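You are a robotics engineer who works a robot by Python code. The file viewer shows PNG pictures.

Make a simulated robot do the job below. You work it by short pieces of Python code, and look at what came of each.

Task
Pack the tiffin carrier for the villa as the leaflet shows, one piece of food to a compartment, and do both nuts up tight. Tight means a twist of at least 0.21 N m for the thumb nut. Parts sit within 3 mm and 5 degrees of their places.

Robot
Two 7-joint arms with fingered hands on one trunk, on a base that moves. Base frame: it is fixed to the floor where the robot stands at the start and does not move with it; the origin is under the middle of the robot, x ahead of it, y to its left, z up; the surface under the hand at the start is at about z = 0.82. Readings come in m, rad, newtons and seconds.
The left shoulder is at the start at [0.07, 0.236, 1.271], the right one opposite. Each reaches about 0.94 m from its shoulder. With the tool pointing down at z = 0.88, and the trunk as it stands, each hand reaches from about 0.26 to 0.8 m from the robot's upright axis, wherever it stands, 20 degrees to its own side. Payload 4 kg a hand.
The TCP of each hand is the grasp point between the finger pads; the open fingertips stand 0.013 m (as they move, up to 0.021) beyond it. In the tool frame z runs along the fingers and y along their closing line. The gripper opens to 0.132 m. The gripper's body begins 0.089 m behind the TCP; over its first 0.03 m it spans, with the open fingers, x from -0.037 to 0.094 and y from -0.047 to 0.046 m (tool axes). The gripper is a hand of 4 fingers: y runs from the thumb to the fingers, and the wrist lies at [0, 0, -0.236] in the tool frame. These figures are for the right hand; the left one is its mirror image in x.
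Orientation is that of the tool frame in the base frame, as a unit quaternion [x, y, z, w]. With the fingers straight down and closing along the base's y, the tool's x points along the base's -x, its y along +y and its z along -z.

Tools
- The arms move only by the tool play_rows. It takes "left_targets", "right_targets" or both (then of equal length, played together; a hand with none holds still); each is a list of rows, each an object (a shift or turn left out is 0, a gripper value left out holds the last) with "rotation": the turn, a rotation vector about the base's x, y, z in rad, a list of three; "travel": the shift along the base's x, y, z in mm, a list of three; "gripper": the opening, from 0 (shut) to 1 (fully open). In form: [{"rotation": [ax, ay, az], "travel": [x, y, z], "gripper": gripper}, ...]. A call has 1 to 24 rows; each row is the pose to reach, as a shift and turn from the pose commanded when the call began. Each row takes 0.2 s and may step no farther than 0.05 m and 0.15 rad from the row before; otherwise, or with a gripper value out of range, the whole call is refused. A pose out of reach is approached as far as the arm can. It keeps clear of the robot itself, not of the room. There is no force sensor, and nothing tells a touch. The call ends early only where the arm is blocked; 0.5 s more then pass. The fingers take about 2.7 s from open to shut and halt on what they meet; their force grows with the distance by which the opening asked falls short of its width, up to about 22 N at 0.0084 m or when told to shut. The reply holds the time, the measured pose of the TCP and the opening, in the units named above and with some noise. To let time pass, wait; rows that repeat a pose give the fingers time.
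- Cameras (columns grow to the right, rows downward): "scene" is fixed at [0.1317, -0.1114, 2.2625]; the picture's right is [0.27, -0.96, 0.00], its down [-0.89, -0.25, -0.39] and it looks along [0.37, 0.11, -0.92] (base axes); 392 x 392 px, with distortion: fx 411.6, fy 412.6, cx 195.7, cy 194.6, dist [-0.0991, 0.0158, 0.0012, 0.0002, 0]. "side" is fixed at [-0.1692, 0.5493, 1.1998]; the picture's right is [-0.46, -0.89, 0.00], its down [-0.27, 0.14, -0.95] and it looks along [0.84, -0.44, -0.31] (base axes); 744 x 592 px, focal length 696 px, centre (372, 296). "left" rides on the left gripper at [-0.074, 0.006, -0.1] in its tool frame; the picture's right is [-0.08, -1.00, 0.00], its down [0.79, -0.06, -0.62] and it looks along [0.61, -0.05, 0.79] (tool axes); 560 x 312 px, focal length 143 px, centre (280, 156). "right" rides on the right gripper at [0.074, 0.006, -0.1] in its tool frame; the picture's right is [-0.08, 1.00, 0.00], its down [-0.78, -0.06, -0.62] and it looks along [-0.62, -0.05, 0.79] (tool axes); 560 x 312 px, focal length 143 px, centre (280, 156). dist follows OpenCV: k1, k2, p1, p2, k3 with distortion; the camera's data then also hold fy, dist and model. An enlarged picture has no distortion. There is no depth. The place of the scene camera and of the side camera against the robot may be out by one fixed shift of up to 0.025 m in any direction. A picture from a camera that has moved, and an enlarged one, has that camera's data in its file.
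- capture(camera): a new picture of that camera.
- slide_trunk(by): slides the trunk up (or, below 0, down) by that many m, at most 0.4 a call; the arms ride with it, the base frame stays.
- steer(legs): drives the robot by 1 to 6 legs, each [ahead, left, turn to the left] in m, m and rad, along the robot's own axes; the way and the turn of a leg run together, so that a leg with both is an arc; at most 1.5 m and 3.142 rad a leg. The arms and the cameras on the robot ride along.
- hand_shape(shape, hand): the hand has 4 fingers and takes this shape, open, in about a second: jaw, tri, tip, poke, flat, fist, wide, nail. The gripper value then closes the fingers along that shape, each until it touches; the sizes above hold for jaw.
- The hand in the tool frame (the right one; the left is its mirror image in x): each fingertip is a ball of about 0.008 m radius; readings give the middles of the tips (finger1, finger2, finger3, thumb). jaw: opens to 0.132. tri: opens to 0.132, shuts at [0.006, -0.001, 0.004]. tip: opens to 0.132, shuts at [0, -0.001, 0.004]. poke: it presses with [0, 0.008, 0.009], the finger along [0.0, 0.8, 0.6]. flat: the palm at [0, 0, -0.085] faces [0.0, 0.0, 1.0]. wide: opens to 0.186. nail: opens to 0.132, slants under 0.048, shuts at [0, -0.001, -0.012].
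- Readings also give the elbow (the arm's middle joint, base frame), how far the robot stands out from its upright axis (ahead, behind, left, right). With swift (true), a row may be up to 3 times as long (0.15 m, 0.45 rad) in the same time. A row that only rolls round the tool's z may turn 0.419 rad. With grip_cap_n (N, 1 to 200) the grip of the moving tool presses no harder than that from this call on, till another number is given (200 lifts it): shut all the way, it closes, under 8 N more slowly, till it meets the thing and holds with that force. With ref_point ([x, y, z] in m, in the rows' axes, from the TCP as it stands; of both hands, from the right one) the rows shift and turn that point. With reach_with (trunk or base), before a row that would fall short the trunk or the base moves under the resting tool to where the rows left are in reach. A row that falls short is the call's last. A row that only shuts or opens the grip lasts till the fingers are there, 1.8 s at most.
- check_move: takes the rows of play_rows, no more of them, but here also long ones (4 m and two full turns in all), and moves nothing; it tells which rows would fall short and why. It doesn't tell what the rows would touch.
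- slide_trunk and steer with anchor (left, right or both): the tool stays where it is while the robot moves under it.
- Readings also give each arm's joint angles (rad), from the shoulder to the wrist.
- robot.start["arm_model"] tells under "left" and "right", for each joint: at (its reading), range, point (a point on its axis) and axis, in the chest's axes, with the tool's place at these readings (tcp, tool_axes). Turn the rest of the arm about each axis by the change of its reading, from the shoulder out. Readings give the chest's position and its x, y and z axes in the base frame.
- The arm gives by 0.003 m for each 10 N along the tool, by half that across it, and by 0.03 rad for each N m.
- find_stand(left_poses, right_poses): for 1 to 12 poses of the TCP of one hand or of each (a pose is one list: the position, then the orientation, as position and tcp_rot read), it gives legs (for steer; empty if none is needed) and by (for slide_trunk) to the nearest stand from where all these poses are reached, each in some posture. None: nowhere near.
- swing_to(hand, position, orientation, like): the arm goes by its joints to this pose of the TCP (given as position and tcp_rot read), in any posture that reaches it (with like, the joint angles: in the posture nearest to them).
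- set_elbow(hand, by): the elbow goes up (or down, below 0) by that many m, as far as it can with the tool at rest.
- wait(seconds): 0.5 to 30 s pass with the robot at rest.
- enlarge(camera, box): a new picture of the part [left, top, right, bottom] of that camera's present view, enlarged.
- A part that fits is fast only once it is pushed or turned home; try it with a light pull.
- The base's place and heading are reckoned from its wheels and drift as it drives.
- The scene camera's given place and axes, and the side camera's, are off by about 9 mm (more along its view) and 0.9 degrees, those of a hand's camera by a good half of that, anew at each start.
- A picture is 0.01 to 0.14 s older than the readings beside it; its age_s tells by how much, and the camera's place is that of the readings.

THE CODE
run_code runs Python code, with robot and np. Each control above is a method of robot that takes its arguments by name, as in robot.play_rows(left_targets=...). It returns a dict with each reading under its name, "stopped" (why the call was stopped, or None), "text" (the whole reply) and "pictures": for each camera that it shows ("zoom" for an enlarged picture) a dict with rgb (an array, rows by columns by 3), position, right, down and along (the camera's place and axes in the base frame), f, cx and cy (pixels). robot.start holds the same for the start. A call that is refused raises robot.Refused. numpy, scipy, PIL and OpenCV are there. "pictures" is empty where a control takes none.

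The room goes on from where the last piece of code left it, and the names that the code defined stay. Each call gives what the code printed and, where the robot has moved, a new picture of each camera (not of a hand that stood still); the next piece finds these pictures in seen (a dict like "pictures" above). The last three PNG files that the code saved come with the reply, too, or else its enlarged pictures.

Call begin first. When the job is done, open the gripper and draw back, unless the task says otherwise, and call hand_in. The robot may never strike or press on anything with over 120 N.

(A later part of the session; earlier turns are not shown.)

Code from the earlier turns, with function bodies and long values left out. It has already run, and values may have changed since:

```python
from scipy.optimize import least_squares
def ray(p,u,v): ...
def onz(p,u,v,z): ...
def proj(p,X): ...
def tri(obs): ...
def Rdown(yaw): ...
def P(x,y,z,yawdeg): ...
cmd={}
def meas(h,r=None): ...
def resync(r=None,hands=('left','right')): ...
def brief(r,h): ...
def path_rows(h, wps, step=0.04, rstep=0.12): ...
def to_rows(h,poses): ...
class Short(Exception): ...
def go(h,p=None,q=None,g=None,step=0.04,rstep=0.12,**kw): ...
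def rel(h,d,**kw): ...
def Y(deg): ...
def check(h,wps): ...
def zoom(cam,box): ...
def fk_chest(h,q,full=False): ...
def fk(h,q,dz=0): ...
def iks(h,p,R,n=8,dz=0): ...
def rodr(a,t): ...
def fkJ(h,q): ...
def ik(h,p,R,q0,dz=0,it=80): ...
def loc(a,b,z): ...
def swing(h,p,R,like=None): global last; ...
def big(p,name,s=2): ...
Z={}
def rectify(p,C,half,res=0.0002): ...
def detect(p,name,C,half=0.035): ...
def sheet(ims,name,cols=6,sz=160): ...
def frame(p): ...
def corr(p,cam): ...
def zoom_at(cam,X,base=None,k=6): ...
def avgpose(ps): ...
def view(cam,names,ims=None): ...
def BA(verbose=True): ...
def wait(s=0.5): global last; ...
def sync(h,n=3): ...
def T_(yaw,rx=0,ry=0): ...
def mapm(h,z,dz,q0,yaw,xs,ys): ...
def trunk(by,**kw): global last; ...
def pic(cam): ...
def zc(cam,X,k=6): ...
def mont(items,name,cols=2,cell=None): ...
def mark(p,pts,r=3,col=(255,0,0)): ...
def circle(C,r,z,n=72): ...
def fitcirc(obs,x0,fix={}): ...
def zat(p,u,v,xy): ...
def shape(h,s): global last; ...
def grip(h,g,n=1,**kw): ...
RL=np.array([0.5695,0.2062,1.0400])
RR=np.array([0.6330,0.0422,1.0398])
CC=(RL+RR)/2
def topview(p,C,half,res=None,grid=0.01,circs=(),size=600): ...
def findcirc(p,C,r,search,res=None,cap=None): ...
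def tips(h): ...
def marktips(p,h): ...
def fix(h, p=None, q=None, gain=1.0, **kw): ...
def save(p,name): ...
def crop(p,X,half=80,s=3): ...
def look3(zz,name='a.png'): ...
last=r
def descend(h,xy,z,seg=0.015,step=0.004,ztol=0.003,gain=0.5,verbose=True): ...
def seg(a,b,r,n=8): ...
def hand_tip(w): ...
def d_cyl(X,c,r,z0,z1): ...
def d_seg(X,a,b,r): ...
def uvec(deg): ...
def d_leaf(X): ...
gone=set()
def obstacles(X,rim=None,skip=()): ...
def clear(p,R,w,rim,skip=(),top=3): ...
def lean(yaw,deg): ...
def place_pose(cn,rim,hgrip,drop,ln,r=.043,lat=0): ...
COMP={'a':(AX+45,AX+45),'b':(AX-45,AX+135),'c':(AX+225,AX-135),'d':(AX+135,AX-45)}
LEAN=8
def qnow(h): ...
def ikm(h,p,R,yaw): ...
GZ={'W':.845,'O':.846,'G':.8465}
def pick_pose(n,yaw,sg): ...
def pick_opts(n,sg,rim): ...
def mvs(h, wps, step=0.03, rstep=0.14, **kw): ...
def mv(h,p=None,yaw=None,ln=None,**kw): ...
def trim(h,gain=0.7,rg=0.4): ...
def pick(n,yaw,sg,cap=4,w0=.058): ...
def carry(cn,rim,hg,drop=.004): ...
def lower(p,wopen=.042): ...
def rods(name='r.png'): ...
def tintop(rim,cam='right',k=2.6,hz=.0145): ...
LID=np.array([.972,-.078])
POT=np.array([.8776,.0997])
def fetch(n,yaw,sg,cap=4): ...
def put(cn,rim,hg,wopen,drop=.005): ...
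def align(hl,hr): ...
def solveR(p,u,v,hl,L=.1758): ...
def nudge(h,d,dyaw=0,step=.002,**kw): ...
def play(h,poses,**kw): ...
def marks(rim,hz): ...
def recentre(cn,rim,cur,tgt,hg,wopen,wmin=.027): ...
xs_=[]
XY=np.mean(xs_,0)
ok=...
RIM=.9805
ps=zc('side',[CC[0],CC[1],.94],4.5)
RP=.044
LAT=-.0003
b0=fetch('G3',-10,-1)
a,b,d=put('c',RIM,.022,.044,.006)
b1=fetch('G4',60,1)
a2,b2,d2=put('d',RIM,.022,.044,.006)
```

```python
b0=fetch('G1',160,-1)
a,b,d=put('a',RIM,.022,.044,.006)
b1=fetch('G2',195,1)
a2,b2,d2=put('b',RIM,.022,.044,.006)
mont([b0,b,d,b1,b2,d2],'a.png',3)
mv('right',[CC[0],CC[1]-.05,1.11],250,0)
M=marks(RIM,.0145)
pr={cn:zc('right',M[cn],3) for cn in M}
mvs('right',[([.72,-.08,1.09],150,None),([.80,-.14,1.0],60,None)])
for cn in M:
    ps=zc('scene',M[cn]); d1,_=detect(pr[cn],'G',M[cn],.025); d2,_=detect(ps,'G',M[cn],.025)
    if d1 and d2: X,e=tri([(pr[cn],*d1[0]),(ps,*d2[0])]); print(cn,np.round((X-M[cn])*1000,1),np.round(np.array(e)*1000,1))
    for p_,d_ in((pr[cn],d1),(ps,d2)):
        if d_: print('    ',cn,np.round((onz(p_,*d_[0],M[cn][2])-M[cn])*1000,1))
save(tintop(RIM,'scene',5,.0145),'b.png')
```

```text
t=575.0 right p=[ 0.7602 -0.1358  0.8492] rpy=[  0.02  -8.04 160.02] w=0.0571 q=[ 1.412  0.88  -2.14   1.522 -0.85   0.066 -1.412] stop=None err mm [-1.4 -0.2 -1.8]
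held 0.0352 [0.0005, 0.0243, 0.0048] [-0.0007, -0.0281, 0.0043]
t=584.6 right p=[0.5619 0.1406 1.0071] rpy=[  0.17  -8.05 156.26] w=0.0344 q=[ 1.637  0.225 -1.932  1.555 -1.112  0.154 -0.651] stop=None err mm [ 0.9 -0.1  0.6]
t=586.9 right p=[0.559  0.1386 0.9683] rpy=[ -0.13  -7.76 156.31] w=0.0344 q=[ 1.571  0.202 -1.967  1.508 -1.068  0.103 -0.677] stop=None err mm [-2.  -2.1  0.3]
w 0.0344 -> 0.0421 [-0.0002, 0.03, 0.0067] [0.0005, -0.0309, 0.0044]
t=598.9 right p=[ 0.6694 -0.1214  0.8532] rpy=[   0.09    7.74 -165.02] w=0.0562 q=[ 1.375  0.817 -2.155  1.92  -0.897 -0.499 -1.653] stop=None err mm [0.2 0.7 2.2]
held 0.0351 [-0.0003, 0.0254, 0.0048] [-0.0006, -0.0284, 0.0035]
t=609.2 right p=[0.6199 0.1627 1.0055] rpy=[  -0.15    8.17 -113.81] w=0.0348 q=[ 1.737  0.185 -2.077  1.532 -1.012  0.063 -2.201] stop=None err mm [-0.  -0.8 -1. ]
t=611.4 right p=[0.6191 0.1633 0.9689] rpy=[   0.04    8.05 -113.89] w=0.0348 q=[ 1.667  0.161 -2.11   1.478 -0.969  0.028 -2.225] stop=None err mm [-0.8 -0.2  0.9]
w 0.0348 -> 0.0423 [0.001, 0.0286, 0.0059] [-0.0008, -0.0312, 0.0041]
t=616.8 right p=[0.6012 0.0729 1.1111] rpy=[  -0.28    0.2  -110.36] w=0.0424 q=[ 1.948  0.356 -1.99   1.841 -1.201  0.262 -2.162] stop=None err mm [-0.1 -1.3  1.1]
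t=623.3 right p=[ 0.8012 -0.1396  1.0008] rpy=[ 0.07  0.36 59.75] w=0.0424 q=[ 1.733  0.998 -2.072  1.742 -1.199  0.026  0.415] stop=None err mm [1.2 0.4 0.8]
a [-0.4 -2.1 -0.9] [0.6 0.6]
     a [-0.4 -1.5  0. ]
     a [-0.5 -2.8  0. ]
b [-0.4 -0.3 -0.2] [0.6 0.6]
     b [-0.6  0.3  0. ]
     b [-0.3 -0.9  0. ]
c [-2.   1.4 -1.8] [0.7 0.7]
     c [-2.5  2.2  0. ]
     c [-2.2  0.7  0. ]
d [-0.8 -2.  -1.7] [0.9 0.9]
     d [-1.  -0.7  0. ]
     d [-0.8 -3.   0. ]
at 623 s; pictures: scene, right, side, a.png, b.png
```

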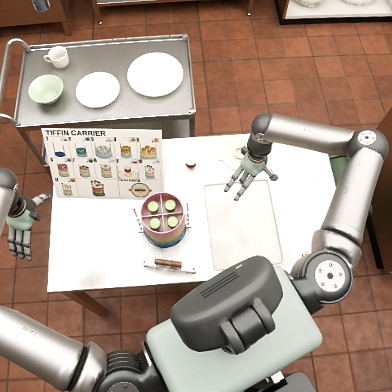

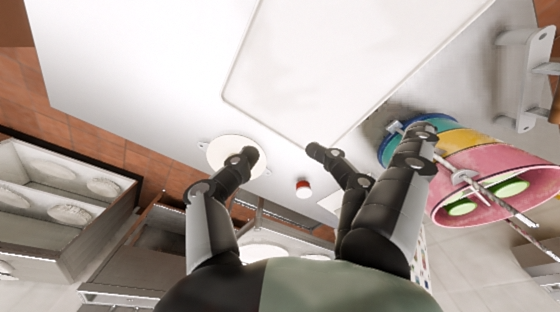

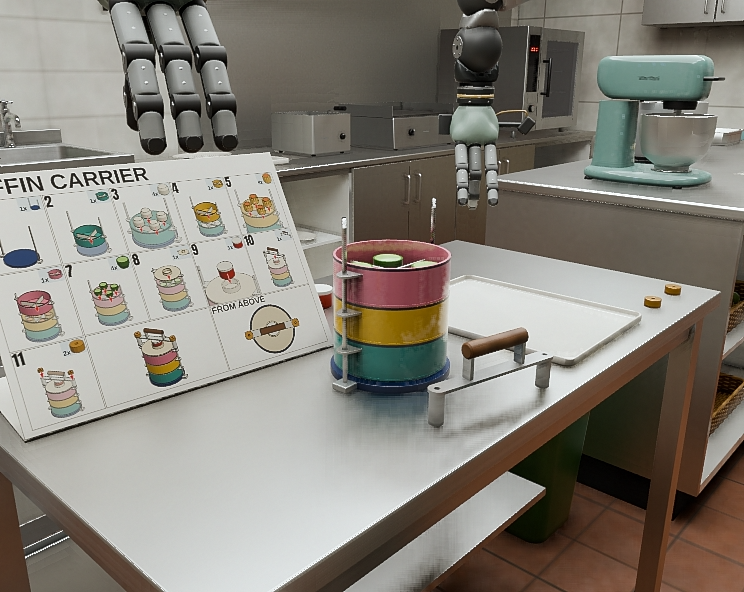

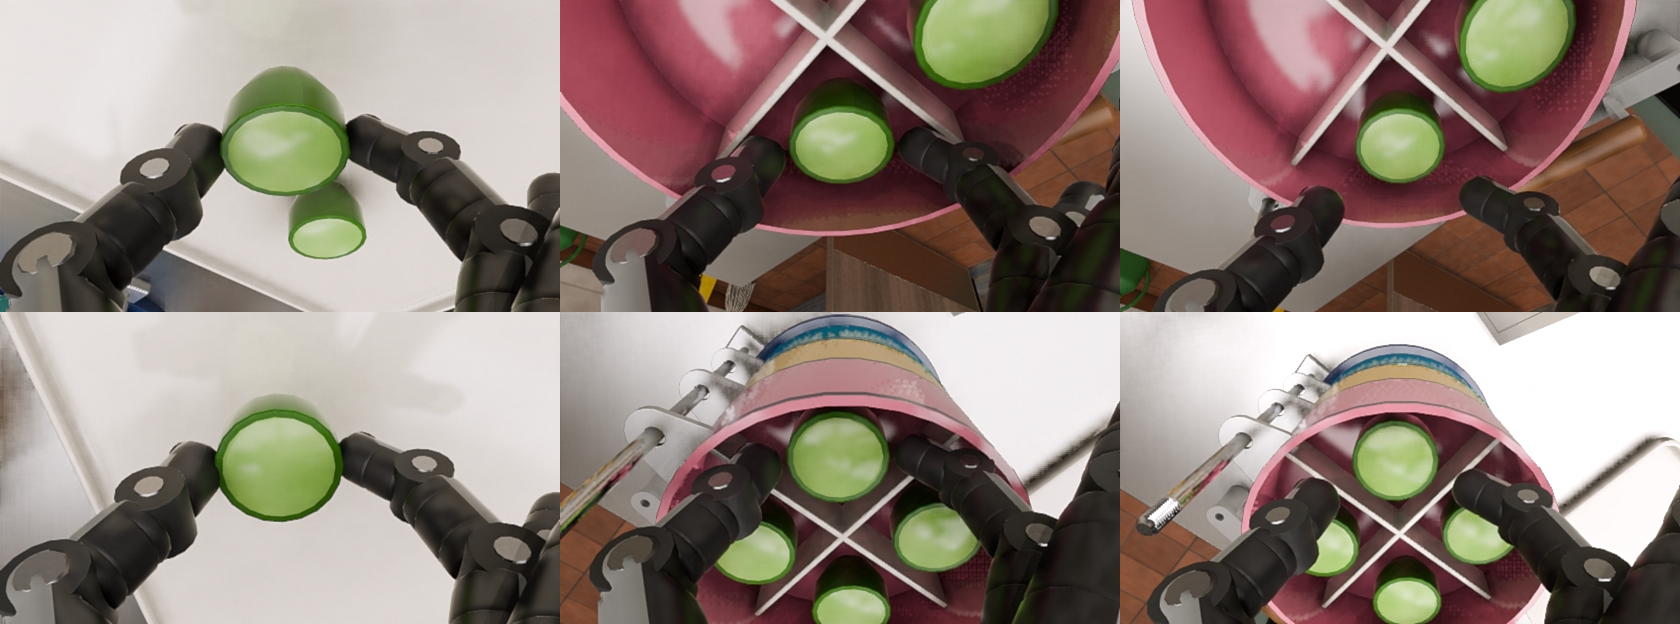

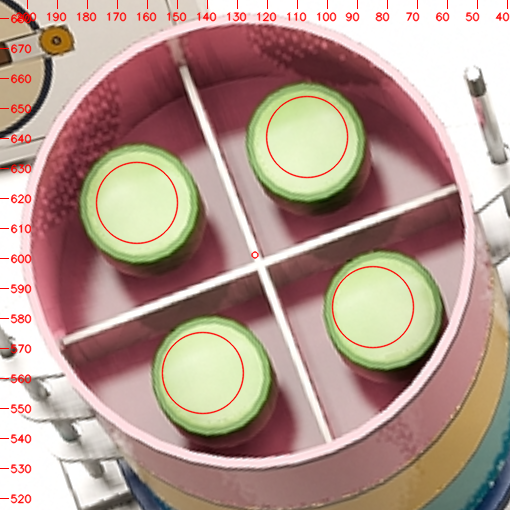

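```python
mv('right',[.84,-.12,1.06],60)
mv('left',[.40,.44,1.22],90)
trunk(-0.08)
shape('right','tri')
for w in(.06,.04,.025):
    grip('right',w/.132,2); print(w,last['right_grip_width'],last['right_fingertips'])
grip('right',.8)
for p in([*LID,.84],[*LID,.95],[*POT,.845],[*POT,.95],[CC[0],CC[1],1.1]): print(p,ikm('right',p,Y(60),60))
mv('right',[.94,-.07,.93],60)
p=zc('right',[*LID,.826],2); Z['lid_r']=p
save(topview(p,[*LID,.826],.11,size=770),'a.png')
Z['lid_sc']=zc('scene',[*LID,.826],5); big(p,'b.png')
```

```text
t=624.4 right p=[ 0.8378 -0.1196  1.0607] rpy=[ 0.07  0.35 59.85] w=0.0424 q=[ 1.82   0.941 -2.023  1.599 -1.318  0.141  0.332] stop=None err mm [-2.2  0.4  0.7]
t=626.2 left p=[0.3986 0.4405 1.2198] rpy=[ 0.08  0.24 89.68] w=0.1703 q=[ 2.22   0.656 -2.272  1.442 -1.372  0.531 -1.649] stop=None err mm [-1.4  0.5 -0.2]
chest [0.1845, -0.2007, 1.3189] None
0.06 0.0606 [[0.0234, 0.0385, 0.0047], [-0.0003, 0.0371, 0.0056], [-0.0218, 0.0988, -0.0095], [0.0, -0.04, 0.0036]]
0.04 0.0406 [[0.0234, 0.0271, 0.0047], [0.0003, 0.0283, 0.0048], [-0.023, 0.1018, -0.0127], [-0.0002, -0.0288, 0.0031]]
0.025 0.0243 [[0.023, 0.0202, 0.0055], [-0.0001, 0.0193, 0.0048], [-0.0233, 0.0963, -0.0077], [-0.0001, -0.0211, 0.0035]]
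[np.float64(0.972), np.float64(-0.078), 0.84] (np.float64(0.09), array([ 1.3967,  0.3493, -2.476 ,  0.3767, -0.8953,  0.7675,  0.0769]))
[np.float64(0.972), np.float64(-0.078), 0.95] (np.float64(0.27), array([ 1.646 ,  0.4833, -2.2769,  0.6296, -1.1911,  0.5711, -0.0785]))
[np.float64(0.8776), np.float64(0.0997), 0.845] (-1, array([ 1.2973, -0.0549, -2.5656,  0.0696, -0.9795,  0.9045,  0.2684]))
[np.float64(0.8776), np.float64(0.0997), 0.95] (np.float64(0.08), array([ 1.6149,  0.0669, -2.4842,  0.4807, -1.0818,  0.8034,  0.2903]))
[np.float64(0.6012500000000001), np.float64(0.1242), 1.1] (np.float64(0.37), array([ 2.1548,  0.1737, -2.1142,  1.6471, -1.0984,  0.5405,  1.1311]))
t=638.4 right p=[ 0.9402 -0.071   0.9296] rpy=[-0.16 -0.04 60.  ] w=0.1044 q=[ 1.644  0.604 -2.11   0.897 -1.203  0.346  0.031] stop=None err mm [ 0.2 -1.  -0.4]
at 638 s; pictures: scene, right, left, side, a.png, b.png
```

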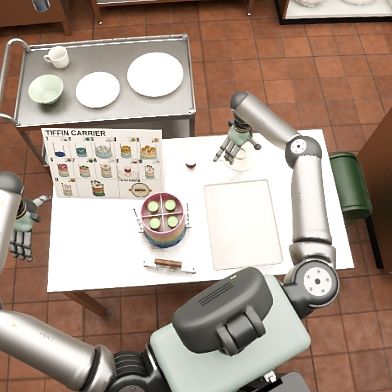

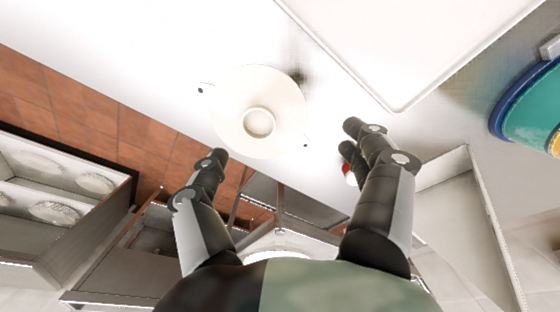

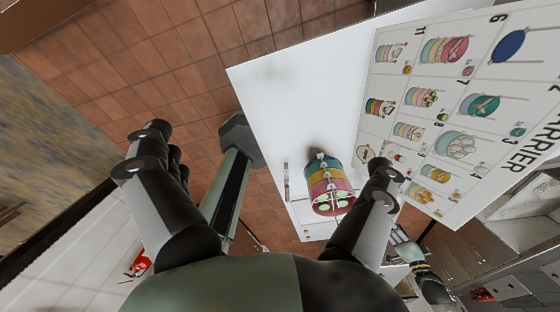

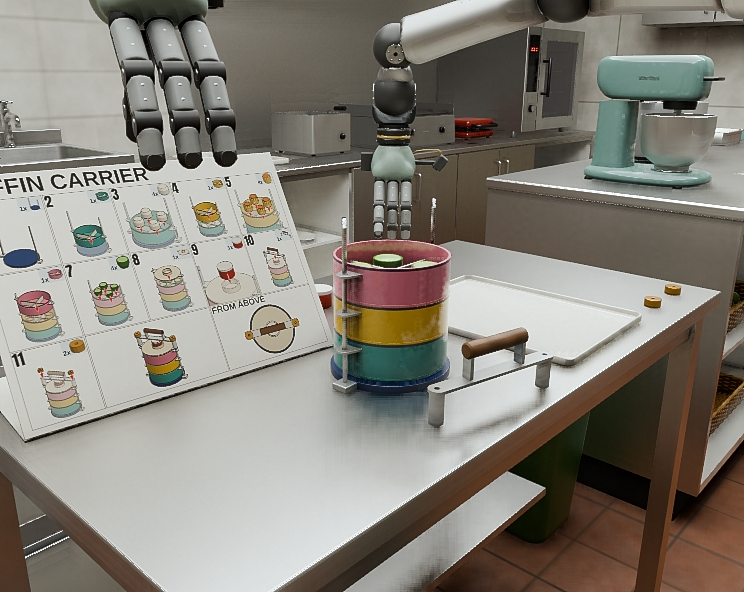

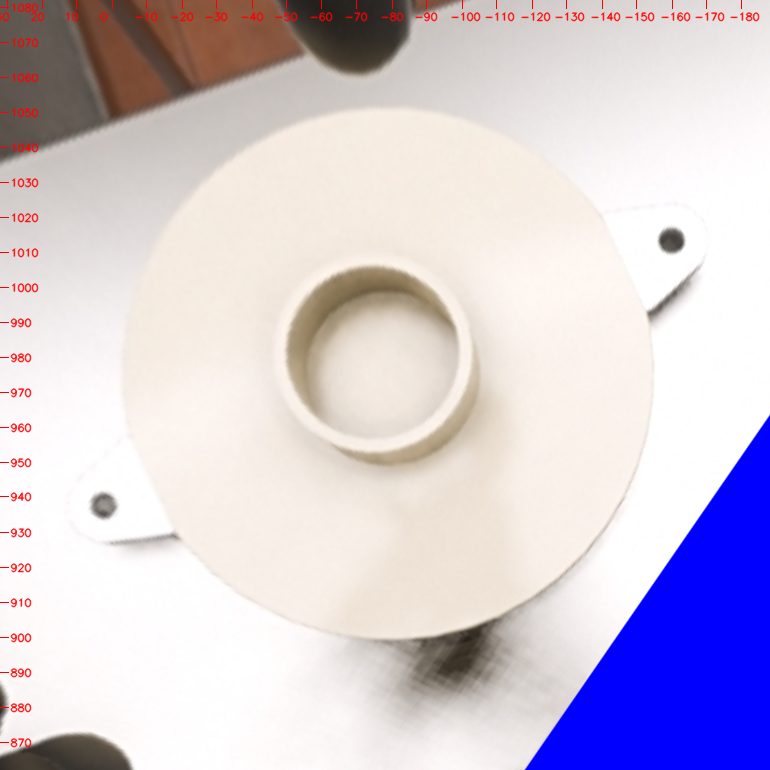

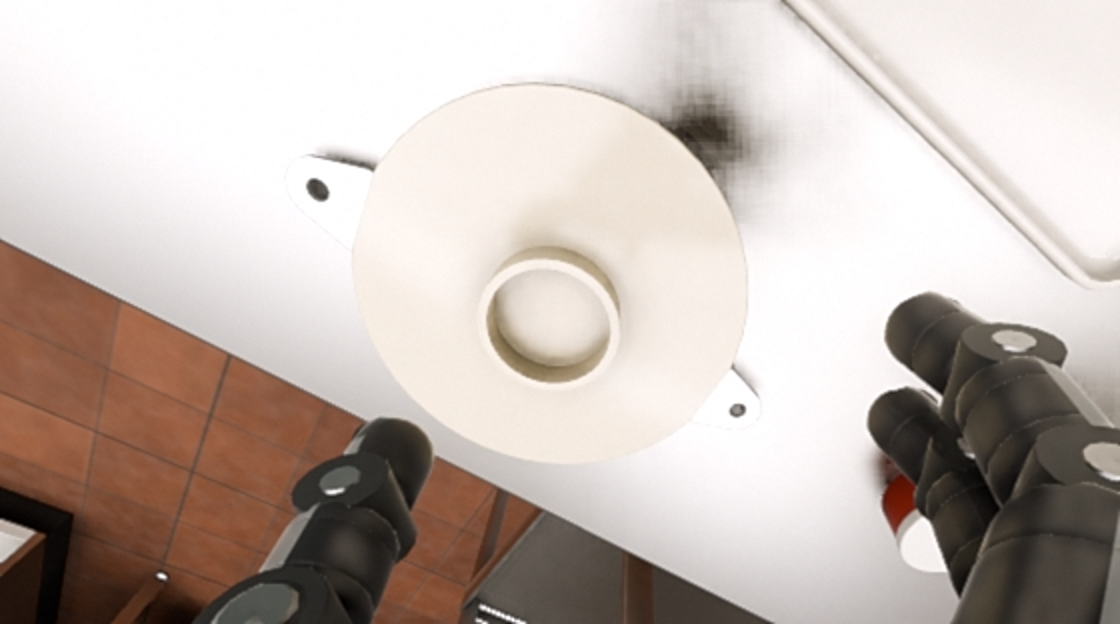

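```python
p=Z['lid_r']
def f(z): return np.linalg.norm(onz(p,318/2,189/2,z[0])-onz(p,738/2,410/2,z[0]))-.176
zl=least_squares(f,[.828]).x[0]; a=onz(p,318/2,189/2,zl); b=onz(p,738/2,410/2,zl); LC=((a+b)/2)[:2]; thl=np.degrees(np.arctan2(*(b-a)[1::-1])); print(zl,LC,thl)
print('disc',fitcirc([(p,352/2,260/2),(p,748/2,280/2),(p,530/2,83/2),(p,565/2,463/2)],np.r_[LC,zl,.075],{3:.075}))
print('ring top',fitcirc([(p,478/2,322/2),(p,619/2,328/2),(p,545/2,259/2),(p,552/2,390/2)],np.r_[LC,.842,.026],{0:LC[0],1:LC[1]}))
print('ring in',fitcirc([(p,487/2,322/2),(p,611/2,328/2),(p,545/2,269/2),(p,552/2,383/2)],np.r_[LC,.842,.026],{0:LC[0],1:LC[1]}))
pp_=zc('scene',[*POT,.85]); ps=zc('side',[*POT,.84]); Z['pot_sc']=pp_; Z['pot_s']=ps
mont([crop(pp_,[*POT,.85],100,3),crop(ps,[*POT,.84],150,2)],'a.png')
save(topview(Z['lid_sc'],[*LC,zl],.11,size=660,circs=[(np.r_[LC,0],.075),(a,.004),(b,.004)]),'b.png')
```

```text
0.8295792123622668 [ 0.9737 -0.0799] 114.9785114347453
disc (array([ 0.9741, -0.0798,  0.8282,  0.075 ]), np.float64(4.5418738017194427e-05))
ring top (array([ 0.9737, -0.0799,  0.844 ,  0.0258]), np.float64(0.00016580268971437898))
ring in (array([ 0.9737, -0.0799,  0.8441,  0.0225]), np.float64(0.00013322567195796914))
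at 638 s; pictures: a.png, b.png
```

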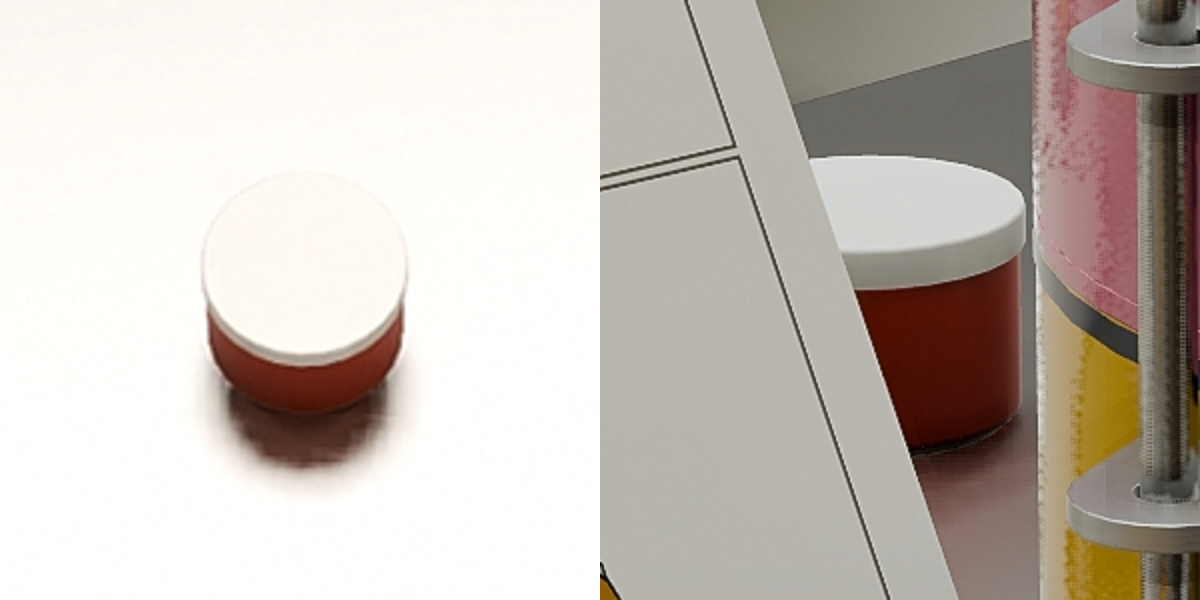

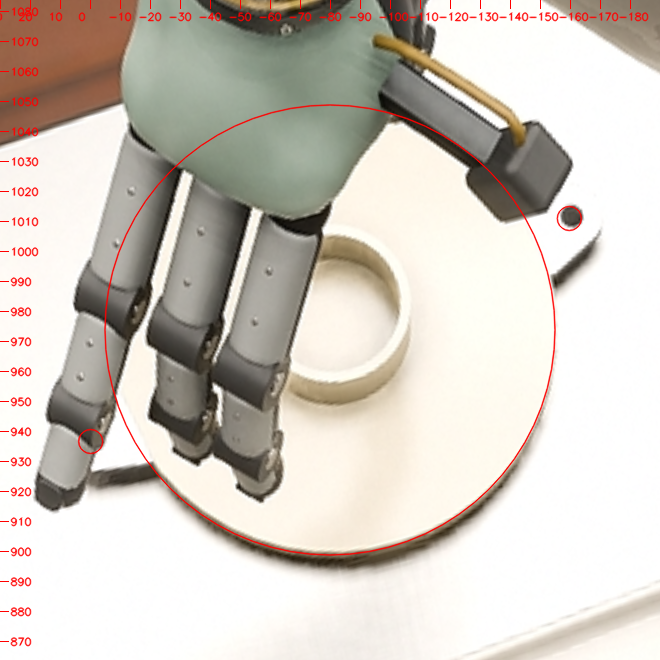

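```python
mv('right',[.93,-.08,1.0],80)
mv('left',[.40,.44,1.20],90)
trunk(-0.055)
shape('right','jaw'); grip('right',.074/.132,grip_cap_n=15)
LC=np.array([.9739,-.0799]); yw=thl-35
for z in(.843,.95): print(ikm('right',[*LC,z],Y(yw),yw))
print(ikm('right',[CC[0],CC[1],1.09],Y(76),76),ikm('right',[.80,-.02,1.09],Y(76),76))
off=Y(yw).apply([0,-.0012,0])[:2]
G_=LC-off
mv('right',[*G_,.90],yw,verbose=False)
trim('right'); mv('right',[*G_,.86],step=.012,verbose=False)
trim('right',.6); mv('right',[*G_,.8435],step=.005)
p=zc('right',[*LC,.843],2.5); save(topview(p,[*LC,.844],.06,size=480,circs=[(np.r_[LC,0],.0258)]),'a.png')
```

```text
t=639.5 right p=[ 0.9286 -0.0804  0.9993] rpy=[-0.12 -0.5  79.93] w=0.1044 q=[ 1.85   0.681 -2.197  1.103 -1.248  0.391 -0.241] stop=None err mm [-1.4 -0.4 -0.7]
t=640.9 left p=[0.3996 0.4398 1.1994] rpy=[-0.16 -0.32 90.  ] w=0.1703 q=[ 2.358  0.578 -2.374  1.396 -1.389  0.67  -1.686] stop=None err mm [-0.4 -0.2 -0.6]
chest [0.1852, -0.2001, 1.2642] None
(np.float64(0.27), array([ 1.5256,  0.436 , -2.2959,  0.5113, -1.1073,  0.6065, -0.4234]))
(np.float64(0.21), array([ 1.7644,  0.5003, -2.3211,  0.6916, -1.256 ,  0.6076, -0.4369]))
(np.float64(0.36), array([ 2.2557,  0.1639, -2.1265,  1.6348, -1.1027,  0.6458,  0.8411])) (np.float64(0.21), array([ 2.2733,  0.5632, -2.3228,  1.5436, -1.26  ,  0.5861,  0.2564]))
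t=649.8 right p=[ 0.9712 -0.0808  0.8425] rpy=[-0.18  0.15 80.02] w=0.0748 q=[ 1.559  0.485 -2.253  0.613 -1.117  0.536 -0.401] stop=None err mm [-1.5 -1.1 -1. ]
at 650 s; pictures: scene, right, left, side, a.png
```

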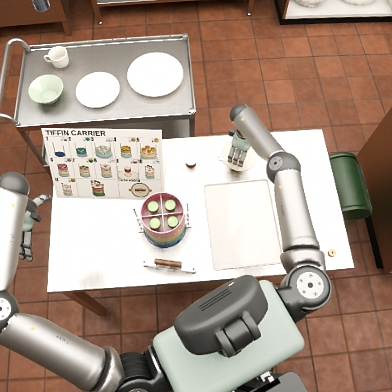

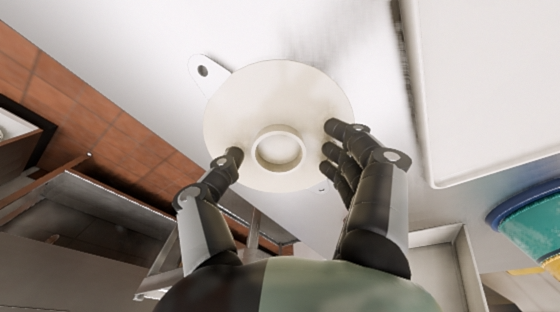

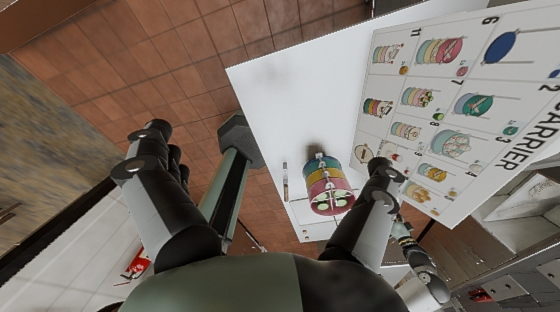

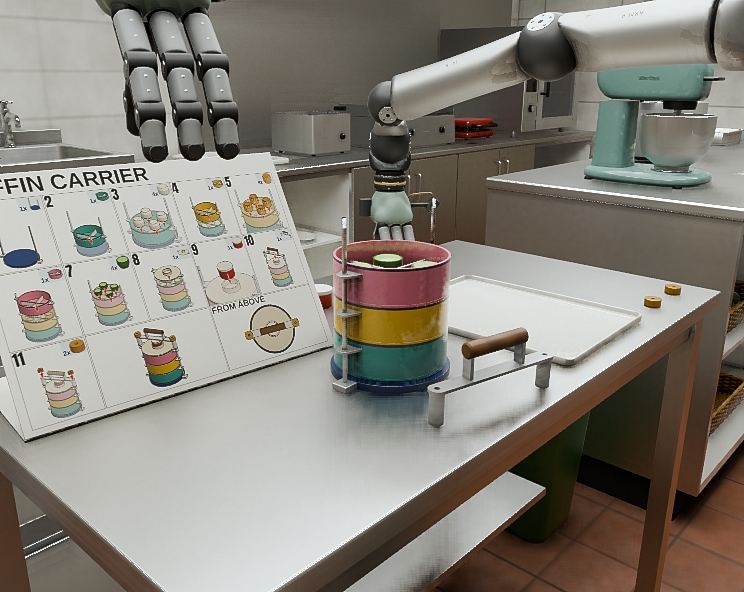

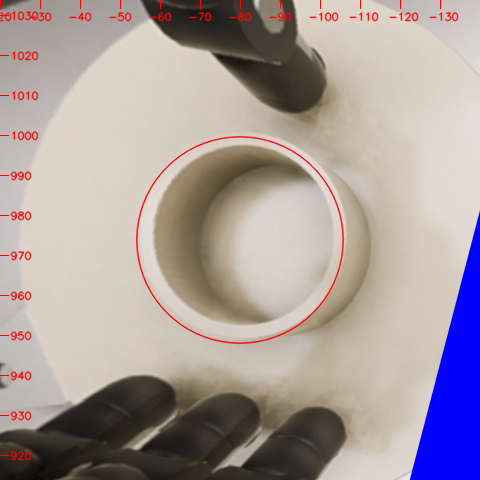

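```python
nudge('right',[2.4,.4,.3])
grip('right',.15,4,grip_cap_n=15); print(last['right_grip_width'],last['right_fingertips'])
grip('right',.15,3); print(last['right_grip_width'],last['right_fingertips'])
a=zc('right',[*LC,.83],1.8); P0=meas('right')
rel('right',[0,0,0.03],step=0.005); print(last['right_grip_width'],last['right_fingertips'])
b=zc('right',[*LC,.86],1.8); mont([a,b],'a.png')
```

```text
t=650.7 right p=[ 0.9741 -0.0803  0.8434] rpy=[-0.18  0.15 80.02] w=0.0748 q=[ 1.553  0.466 -2.274  0.574 -1.115  0.565 -0.412] stop=None err mm [-1.  -1.  -0.4]
0.0409 [[0.0231, 0.023, 0.0049], [-0.0006, 0.0322, 0.0049], [-0.0235, 0.0239, 0.0036], [-0.0007, -0.0312, 0.0032]]
0.0409 [[0.0231, 0.023, 0.0049], [-0.0006, 0.0322, 0.0049], [-0.0235, 0.0239, 0.0036], [-0.0007, -0.0312, 0.0032]]
t=654.8 right p=[ 0.9759 -0.0798  0.8733] rpy=[ 0.    0.   79.77] w=0.0409 q=[ 1.62   0.499 -2.253  0.644 -1.168  0.536 -0.419] stop=None err mm [ 0.8 -0.5 -0.5]
0.0409 [[0.0231, 0.023, 0.0049], [0.0, 0.0331, 0.0066], [-0.0235, 0.0239, 0.0036], [-0.0007, -0.0312, 0.0032]]
at 655 s; pictures: scene, right, side, a.png
```

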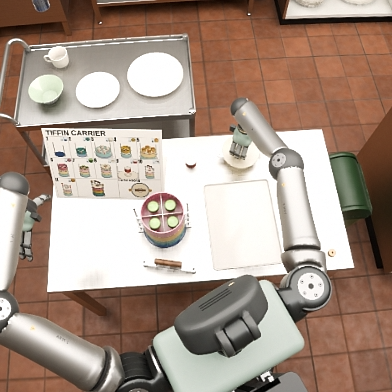

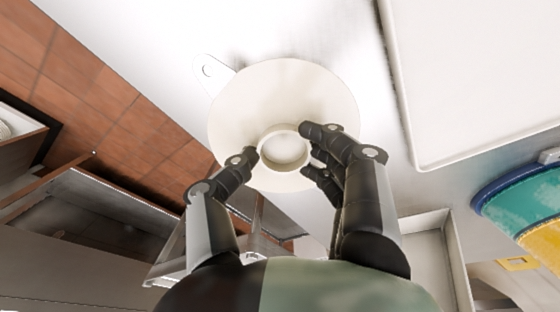

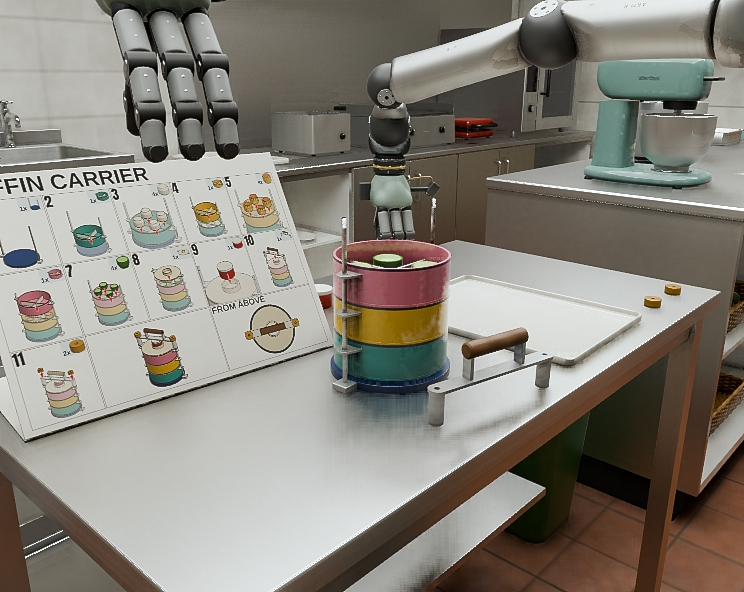

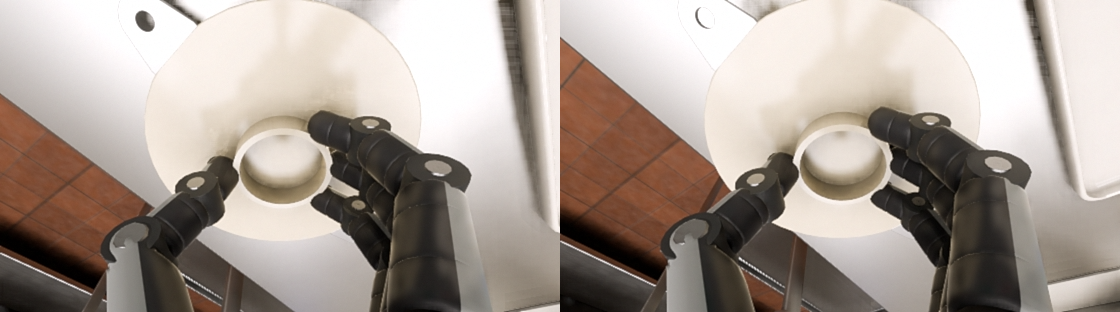

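```python
gone.add('lid')
mvs('right',[([*LC,.92],None,None),([.86,-.05,1.0],None,None),([.80,-.02,1.09],76.2,None),([CC[0],CC[1],1.09],76.2,None)],step=.025,rstep=.1)
mv('left',[.565,.33,1.12],90)
trim('right'); mv('right',[CC[0],CC[1],1.075],step=.01,verbose=False)
trim('right',.5); mv('right',[CC[0],CC[1],1.066],step=.005); wait(.5)
D=look3(1.047)
save(zc('side',[CC[0],CC[1],1.04],4.5),'b.png')
```

```text
t=660.6 right p=[0.6006 0.1238 1.0896] rpy=[-0.02  0.16 76.19] w=0.0405 q=[ 2.175  0.202 -1.997  1.62  -1.255  0.572  0.785] stop=None err mm [-0.7 -0.4 -0.4]
t=663.2 left p=[0.565  0.3325 1.1188] rpy=[ 0.    0.49 90.  ] w=0.1703 q=[ 2.18   0.154 -2.283  1.145 -1.288  0.792 -1.421] stop=None err mm [ 0.   2.5 -1.2]
t=664.7 right p=[0.5999 0.1234 1.0668] rpy=[-0.02  0.16 76.19] w=0.0405 q=[ 2.133  0.204 -2.     1.639 -1.232  0.524  0.808] stop=None err mm [-1.4 -0.8  0.8]
at 665 s; pictures: scene, right, left, side, a.png, b.png
```

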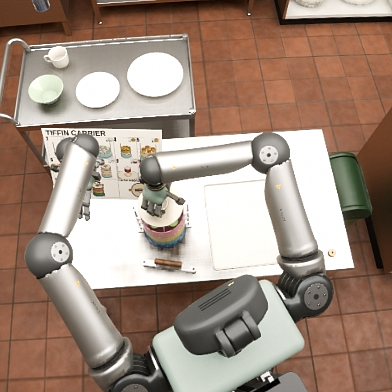

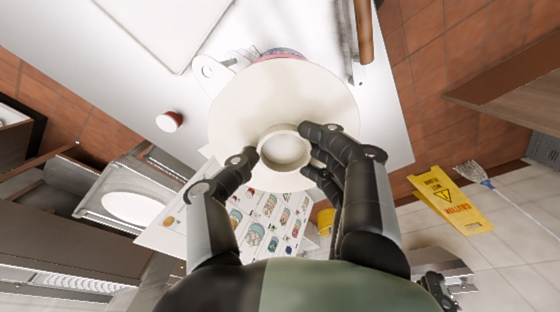

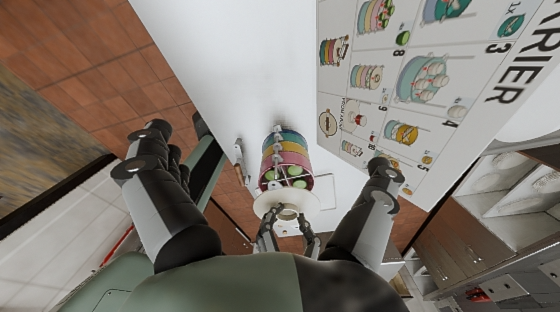

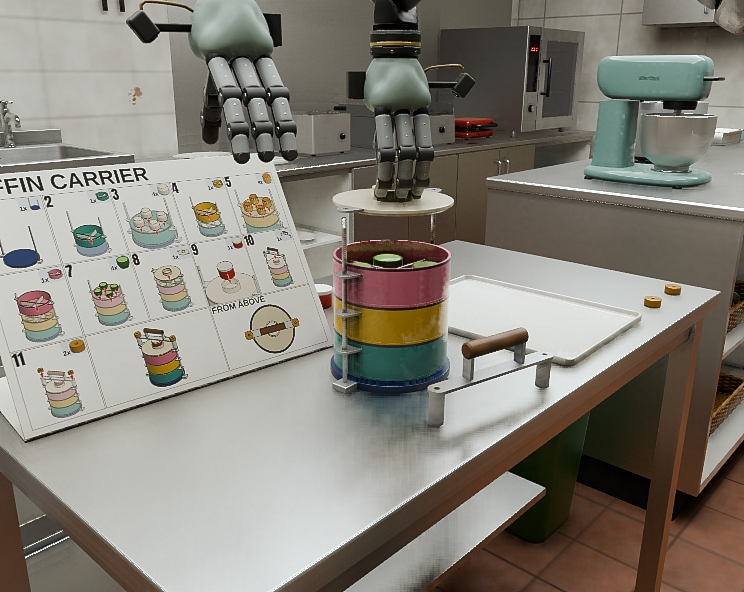

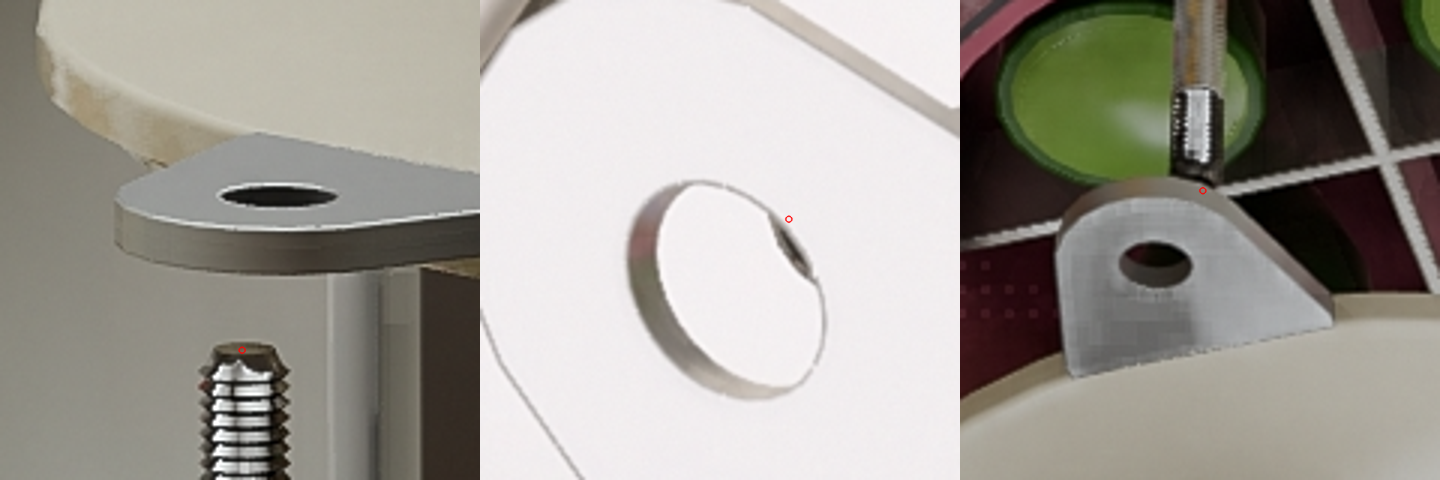

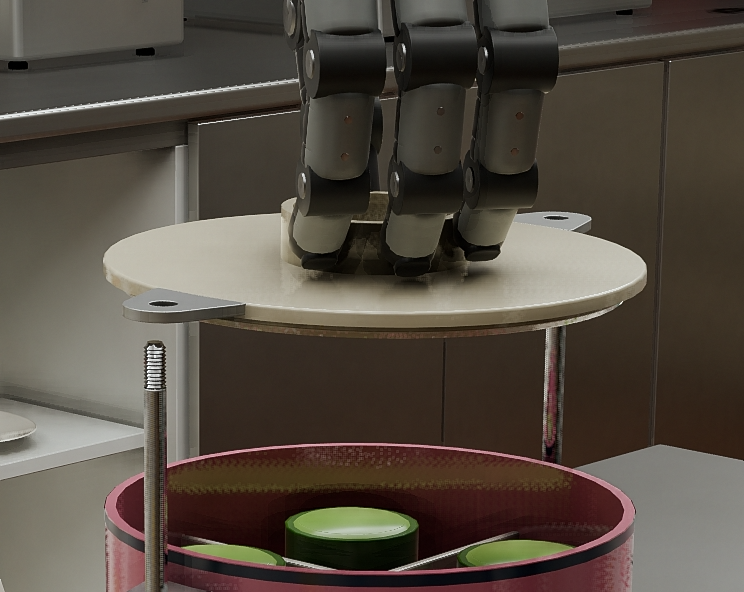

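```python
ps=zc('side',[CC[0],CC[1],1.04],4.5)
hl,e=tri([(D['s'],278-3,196),(D['l'],196+6,264)]); hr,e2=tri([(D['r'],247,290),(ps,556,218)]); print(e,e2)
c1,a1=align(hl,hr)
nudge('right',[*(-c1*1000),-3],-a1); wait(.5)
def look4(zz,name='a.png'):
    d={'s':zc('side',[RL[0],RL[1],zz]),'r':zc('right',[RR[0],RR[1],zz],6),'l':zc('left',[RL[0],RL[1],zz],6),'t':zc('side',[RR[0],RR[1],zz])}
    d={'s':crop(d['s'],[RL[0],RL[1],zz]),'r':crop(d['r'],[RR[0],RR[1],zz]),'l':crop(d['l'],[RL[0],RL[1],zz]),'t':crop(d['t'],[RR[0],RR[1],zz])}
    mont([mark(d['s'],[RL]),mark(d['t'],[RR]),mark(d['l'],[RL]),mark(d['r'],[RR])],name,2)
    return d
D=look4(1.045)
```

```text
[np.float64(0.00024058837800088395), np.float64(0.0002405883780008697)] [np.float64(7.866494418751369e-05), np.float64(7.866494418748834e-05)]
L [-4.05 -0.26 10.44] R [-1.19  1.75 11.78] dist 175.06 centre [-2.62  0.75] turn 1.11
t=666.0 right p=[0.6032 0.1227 1.0632] rpy=[ 0.   0.  75.3] w=0.0405 q=[ 2.124  0.215 -2.002  1.641 -1.229  0.513  0.819] stop=None err mm [-0.7 -0.8  0.2]
at 667 s; pictures: scene, right, side, a.png
```

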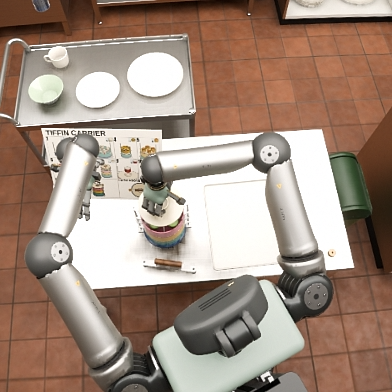

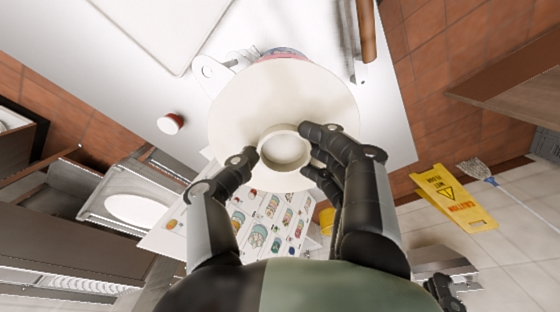

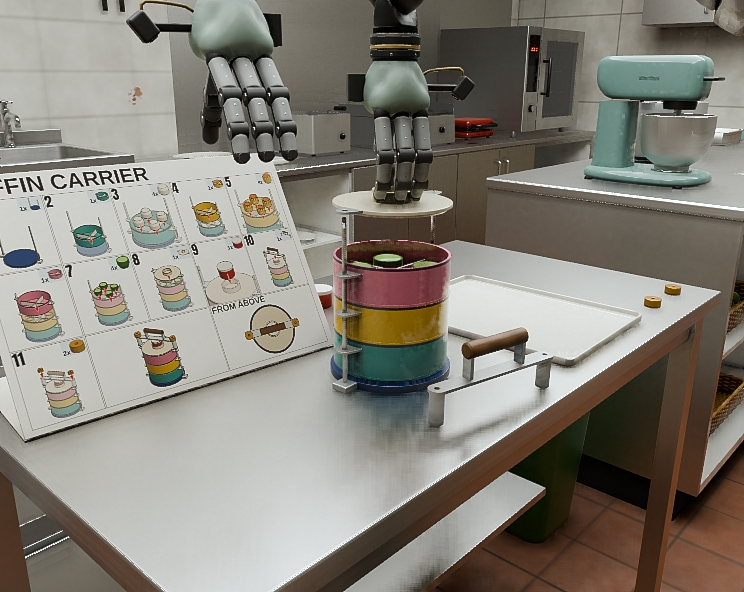

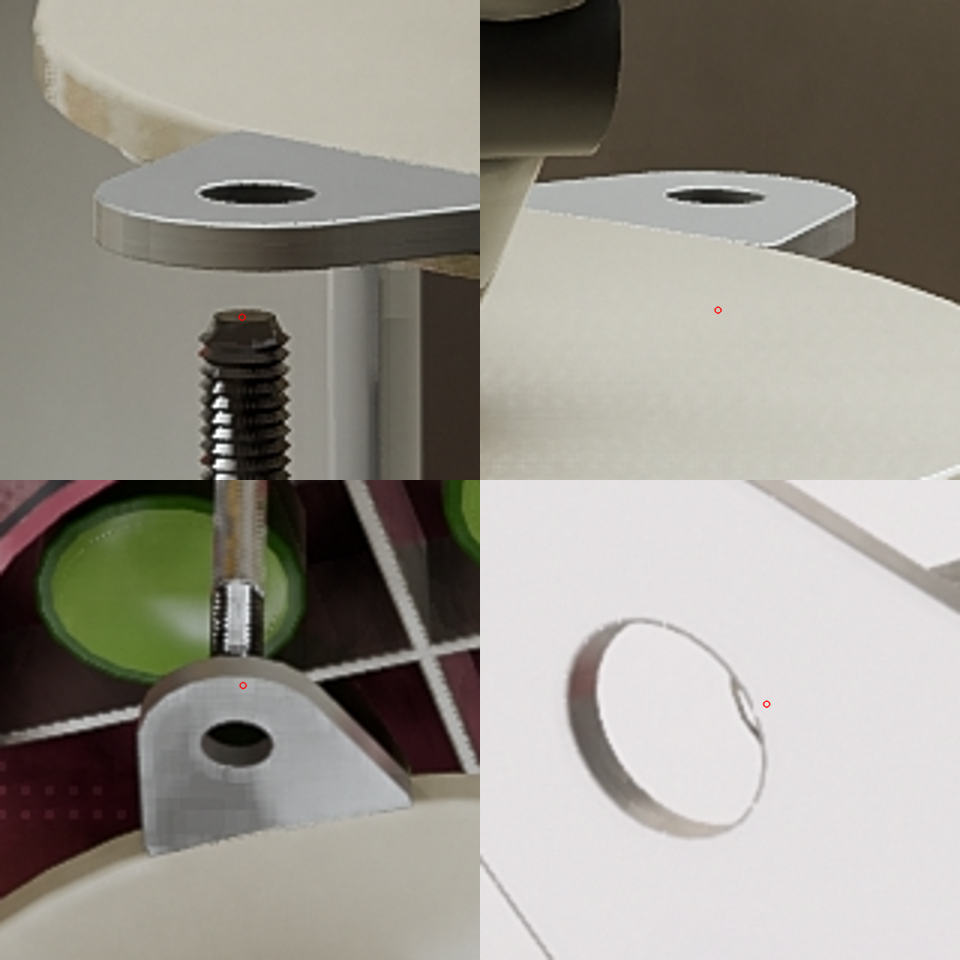

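```python
hl,e=tri([(D['s'],257-3,193),(D['l'],237+6,743-480)]); hr,e2=tri([(D['r'],667-480,728-480),(D['t'],716-480-2,196)]); print(e,e2)
c1,a1=align(hl,hr)
nudge('right',[*(-c1*1000),-3],-a1*.7); wait(.5)
nudge('right',[0,0,-5],step=.0015)
if abs(meas('right')[0][2]-cmd['right'][0][2])<.002: nudge('right',[0,0,-5],step=.0015)
wait(.5)
D=look4(1.037)
```

```text
[np.float64(0.00028657212317537064), np.float64(0.00028657212317552546)] [np.float64(0.000267253188218959), np.float64(0.0002672531882188941)]
L [ 0.15 -0.75  7.71] R [ 1.06 -0.27  8.2 ] dist 175.75 centre [ 0.61 -0.51] turn 0.33
t=667.4 right p=[0.6018 0.1234 1.061 ] rpy=[ 0.07  0.09 74.73] w=0.0405 q=[ 2.119  0.209 -2.002  1.635 -1.227  0.511  0.827] stop=None err mm [-1.5 -0.6  1. ]
t=669.0 right p=[0.6019 0.1234 1.055 ] rpy=[ 0.07  0.09 74.73] w=0.0405 q=[ 2.108  0.213 -2.004  1.641 -1.222  0.499  0.831] stop=None err mm [-1.4 -0.6 -0. ]
t=670.0 right p=[0.6031 0.1242 1.0505] rpy=[ 0.07  0.09 74.73] w=0.0404 q=[ 2.1    0.211 -2.007  1.641 -1.218  0.49   0.833] stop=None err mm [-0.2  0.2  0.5]
at 671 s; pictures: scene, right, side, a.png
```

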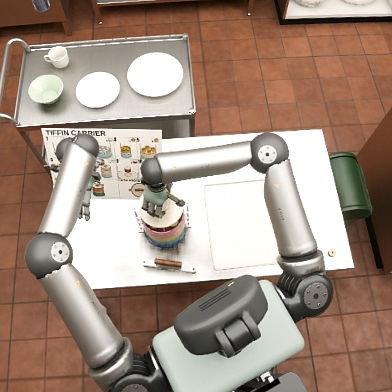

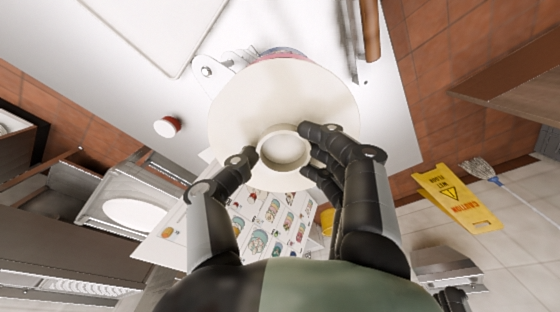

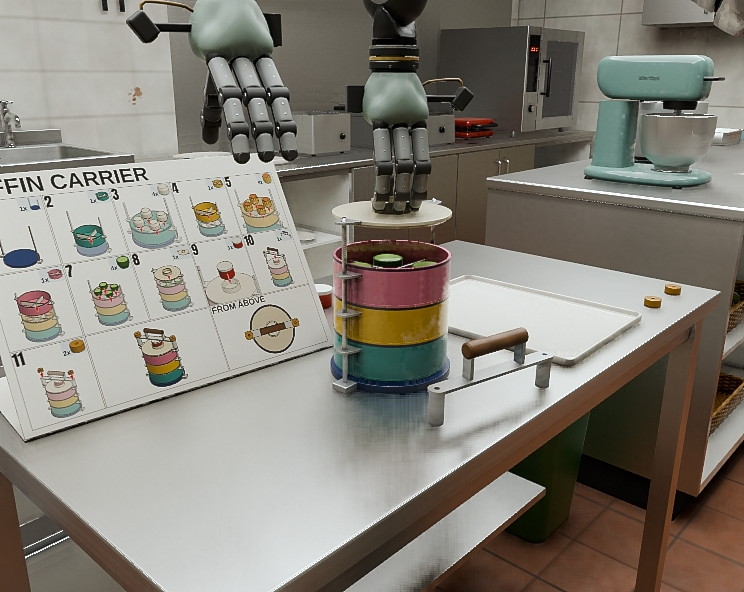

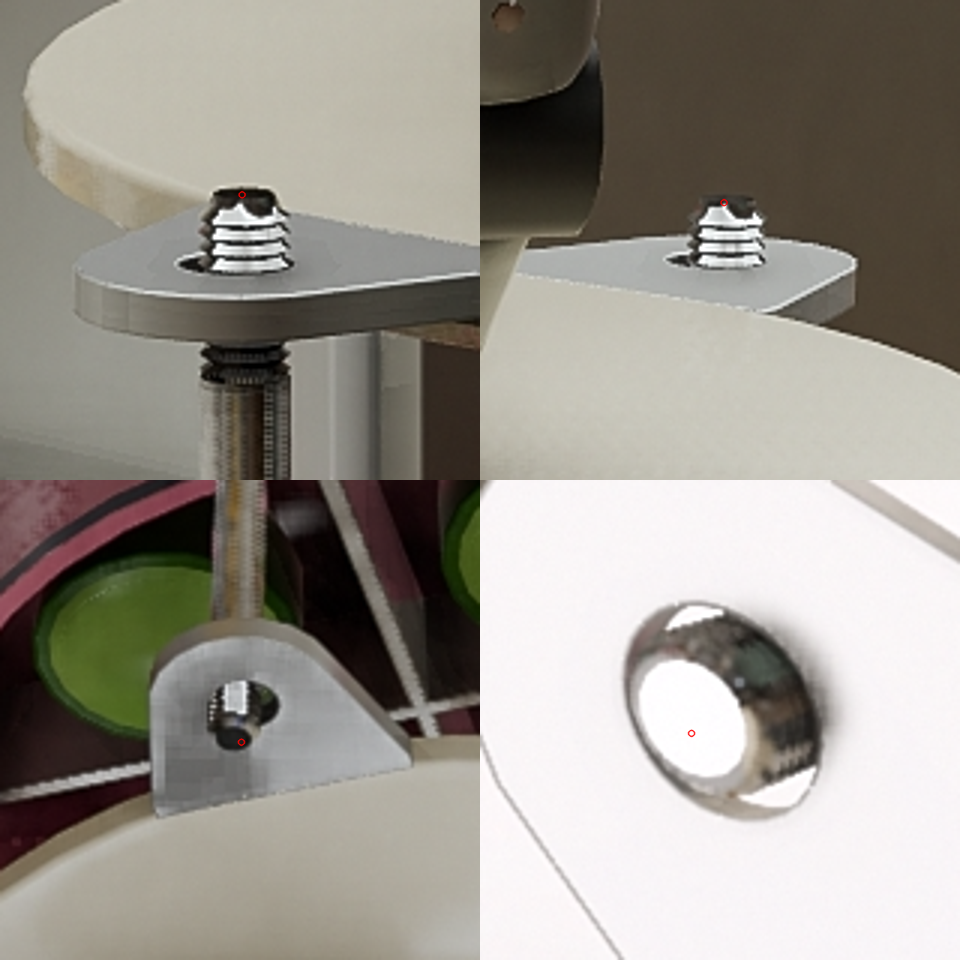

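```python
nudge('right',[-.8,-.45,0]); wait(.5)
ok=True; xs_=[]
for i in range(3):
    nudge('right',[0,0,-3],step=.0012); xs_.append(meas('right')[0][:2])
    if meas('right')[0][2]-cmd['right'][0][2]>.0022: ok=False; break
D=look4(1.030)
XY=np.mean(xs_,0); print(XY,ok)
```

```text
t=671.0 right p=[0.6016 0.1234 1.0499] rpy=[ 0.07  0.09 74.73] w=0.0403 q=[ 2.1    0.213 -2.005  1.644 -1.218  0.489  0.836] stop=None err mm [-0.9 -0.1 -0.1]
t=672.5 right p=[0.6027 0.1228 1.0478] rpy=[ 0.07  0.09 74.73] w=0.04 q=[ 2.094  0.215 -2.005  1.648 -1.215  0.483  0.836] stop=None err mm [ 0.2 -0.7  0.8]
t=673.4 right p=[0.6024 0.1226 1.0457] rpy=[ 0.    0.   74.73] w=0.0403 q=[ 2.107  0.209 -2.025  1.651 -1.196  0.49   0.845] stop=None err mm [-0.1 -0.9  1.7]
t=674.1 right p=[0.6024 0.1227 1.0452] rpy=[ 0.16  0.02 74.73] w=0.0397 q=[ 2.103  0.209 -2.025  1.651 -1.194  0.489  0.845] stop=None err mm [-0.1 -0.8  4.2]
[0.6025 0.1227] False
at 674 s; pictures: scene, right, side, a.png
```

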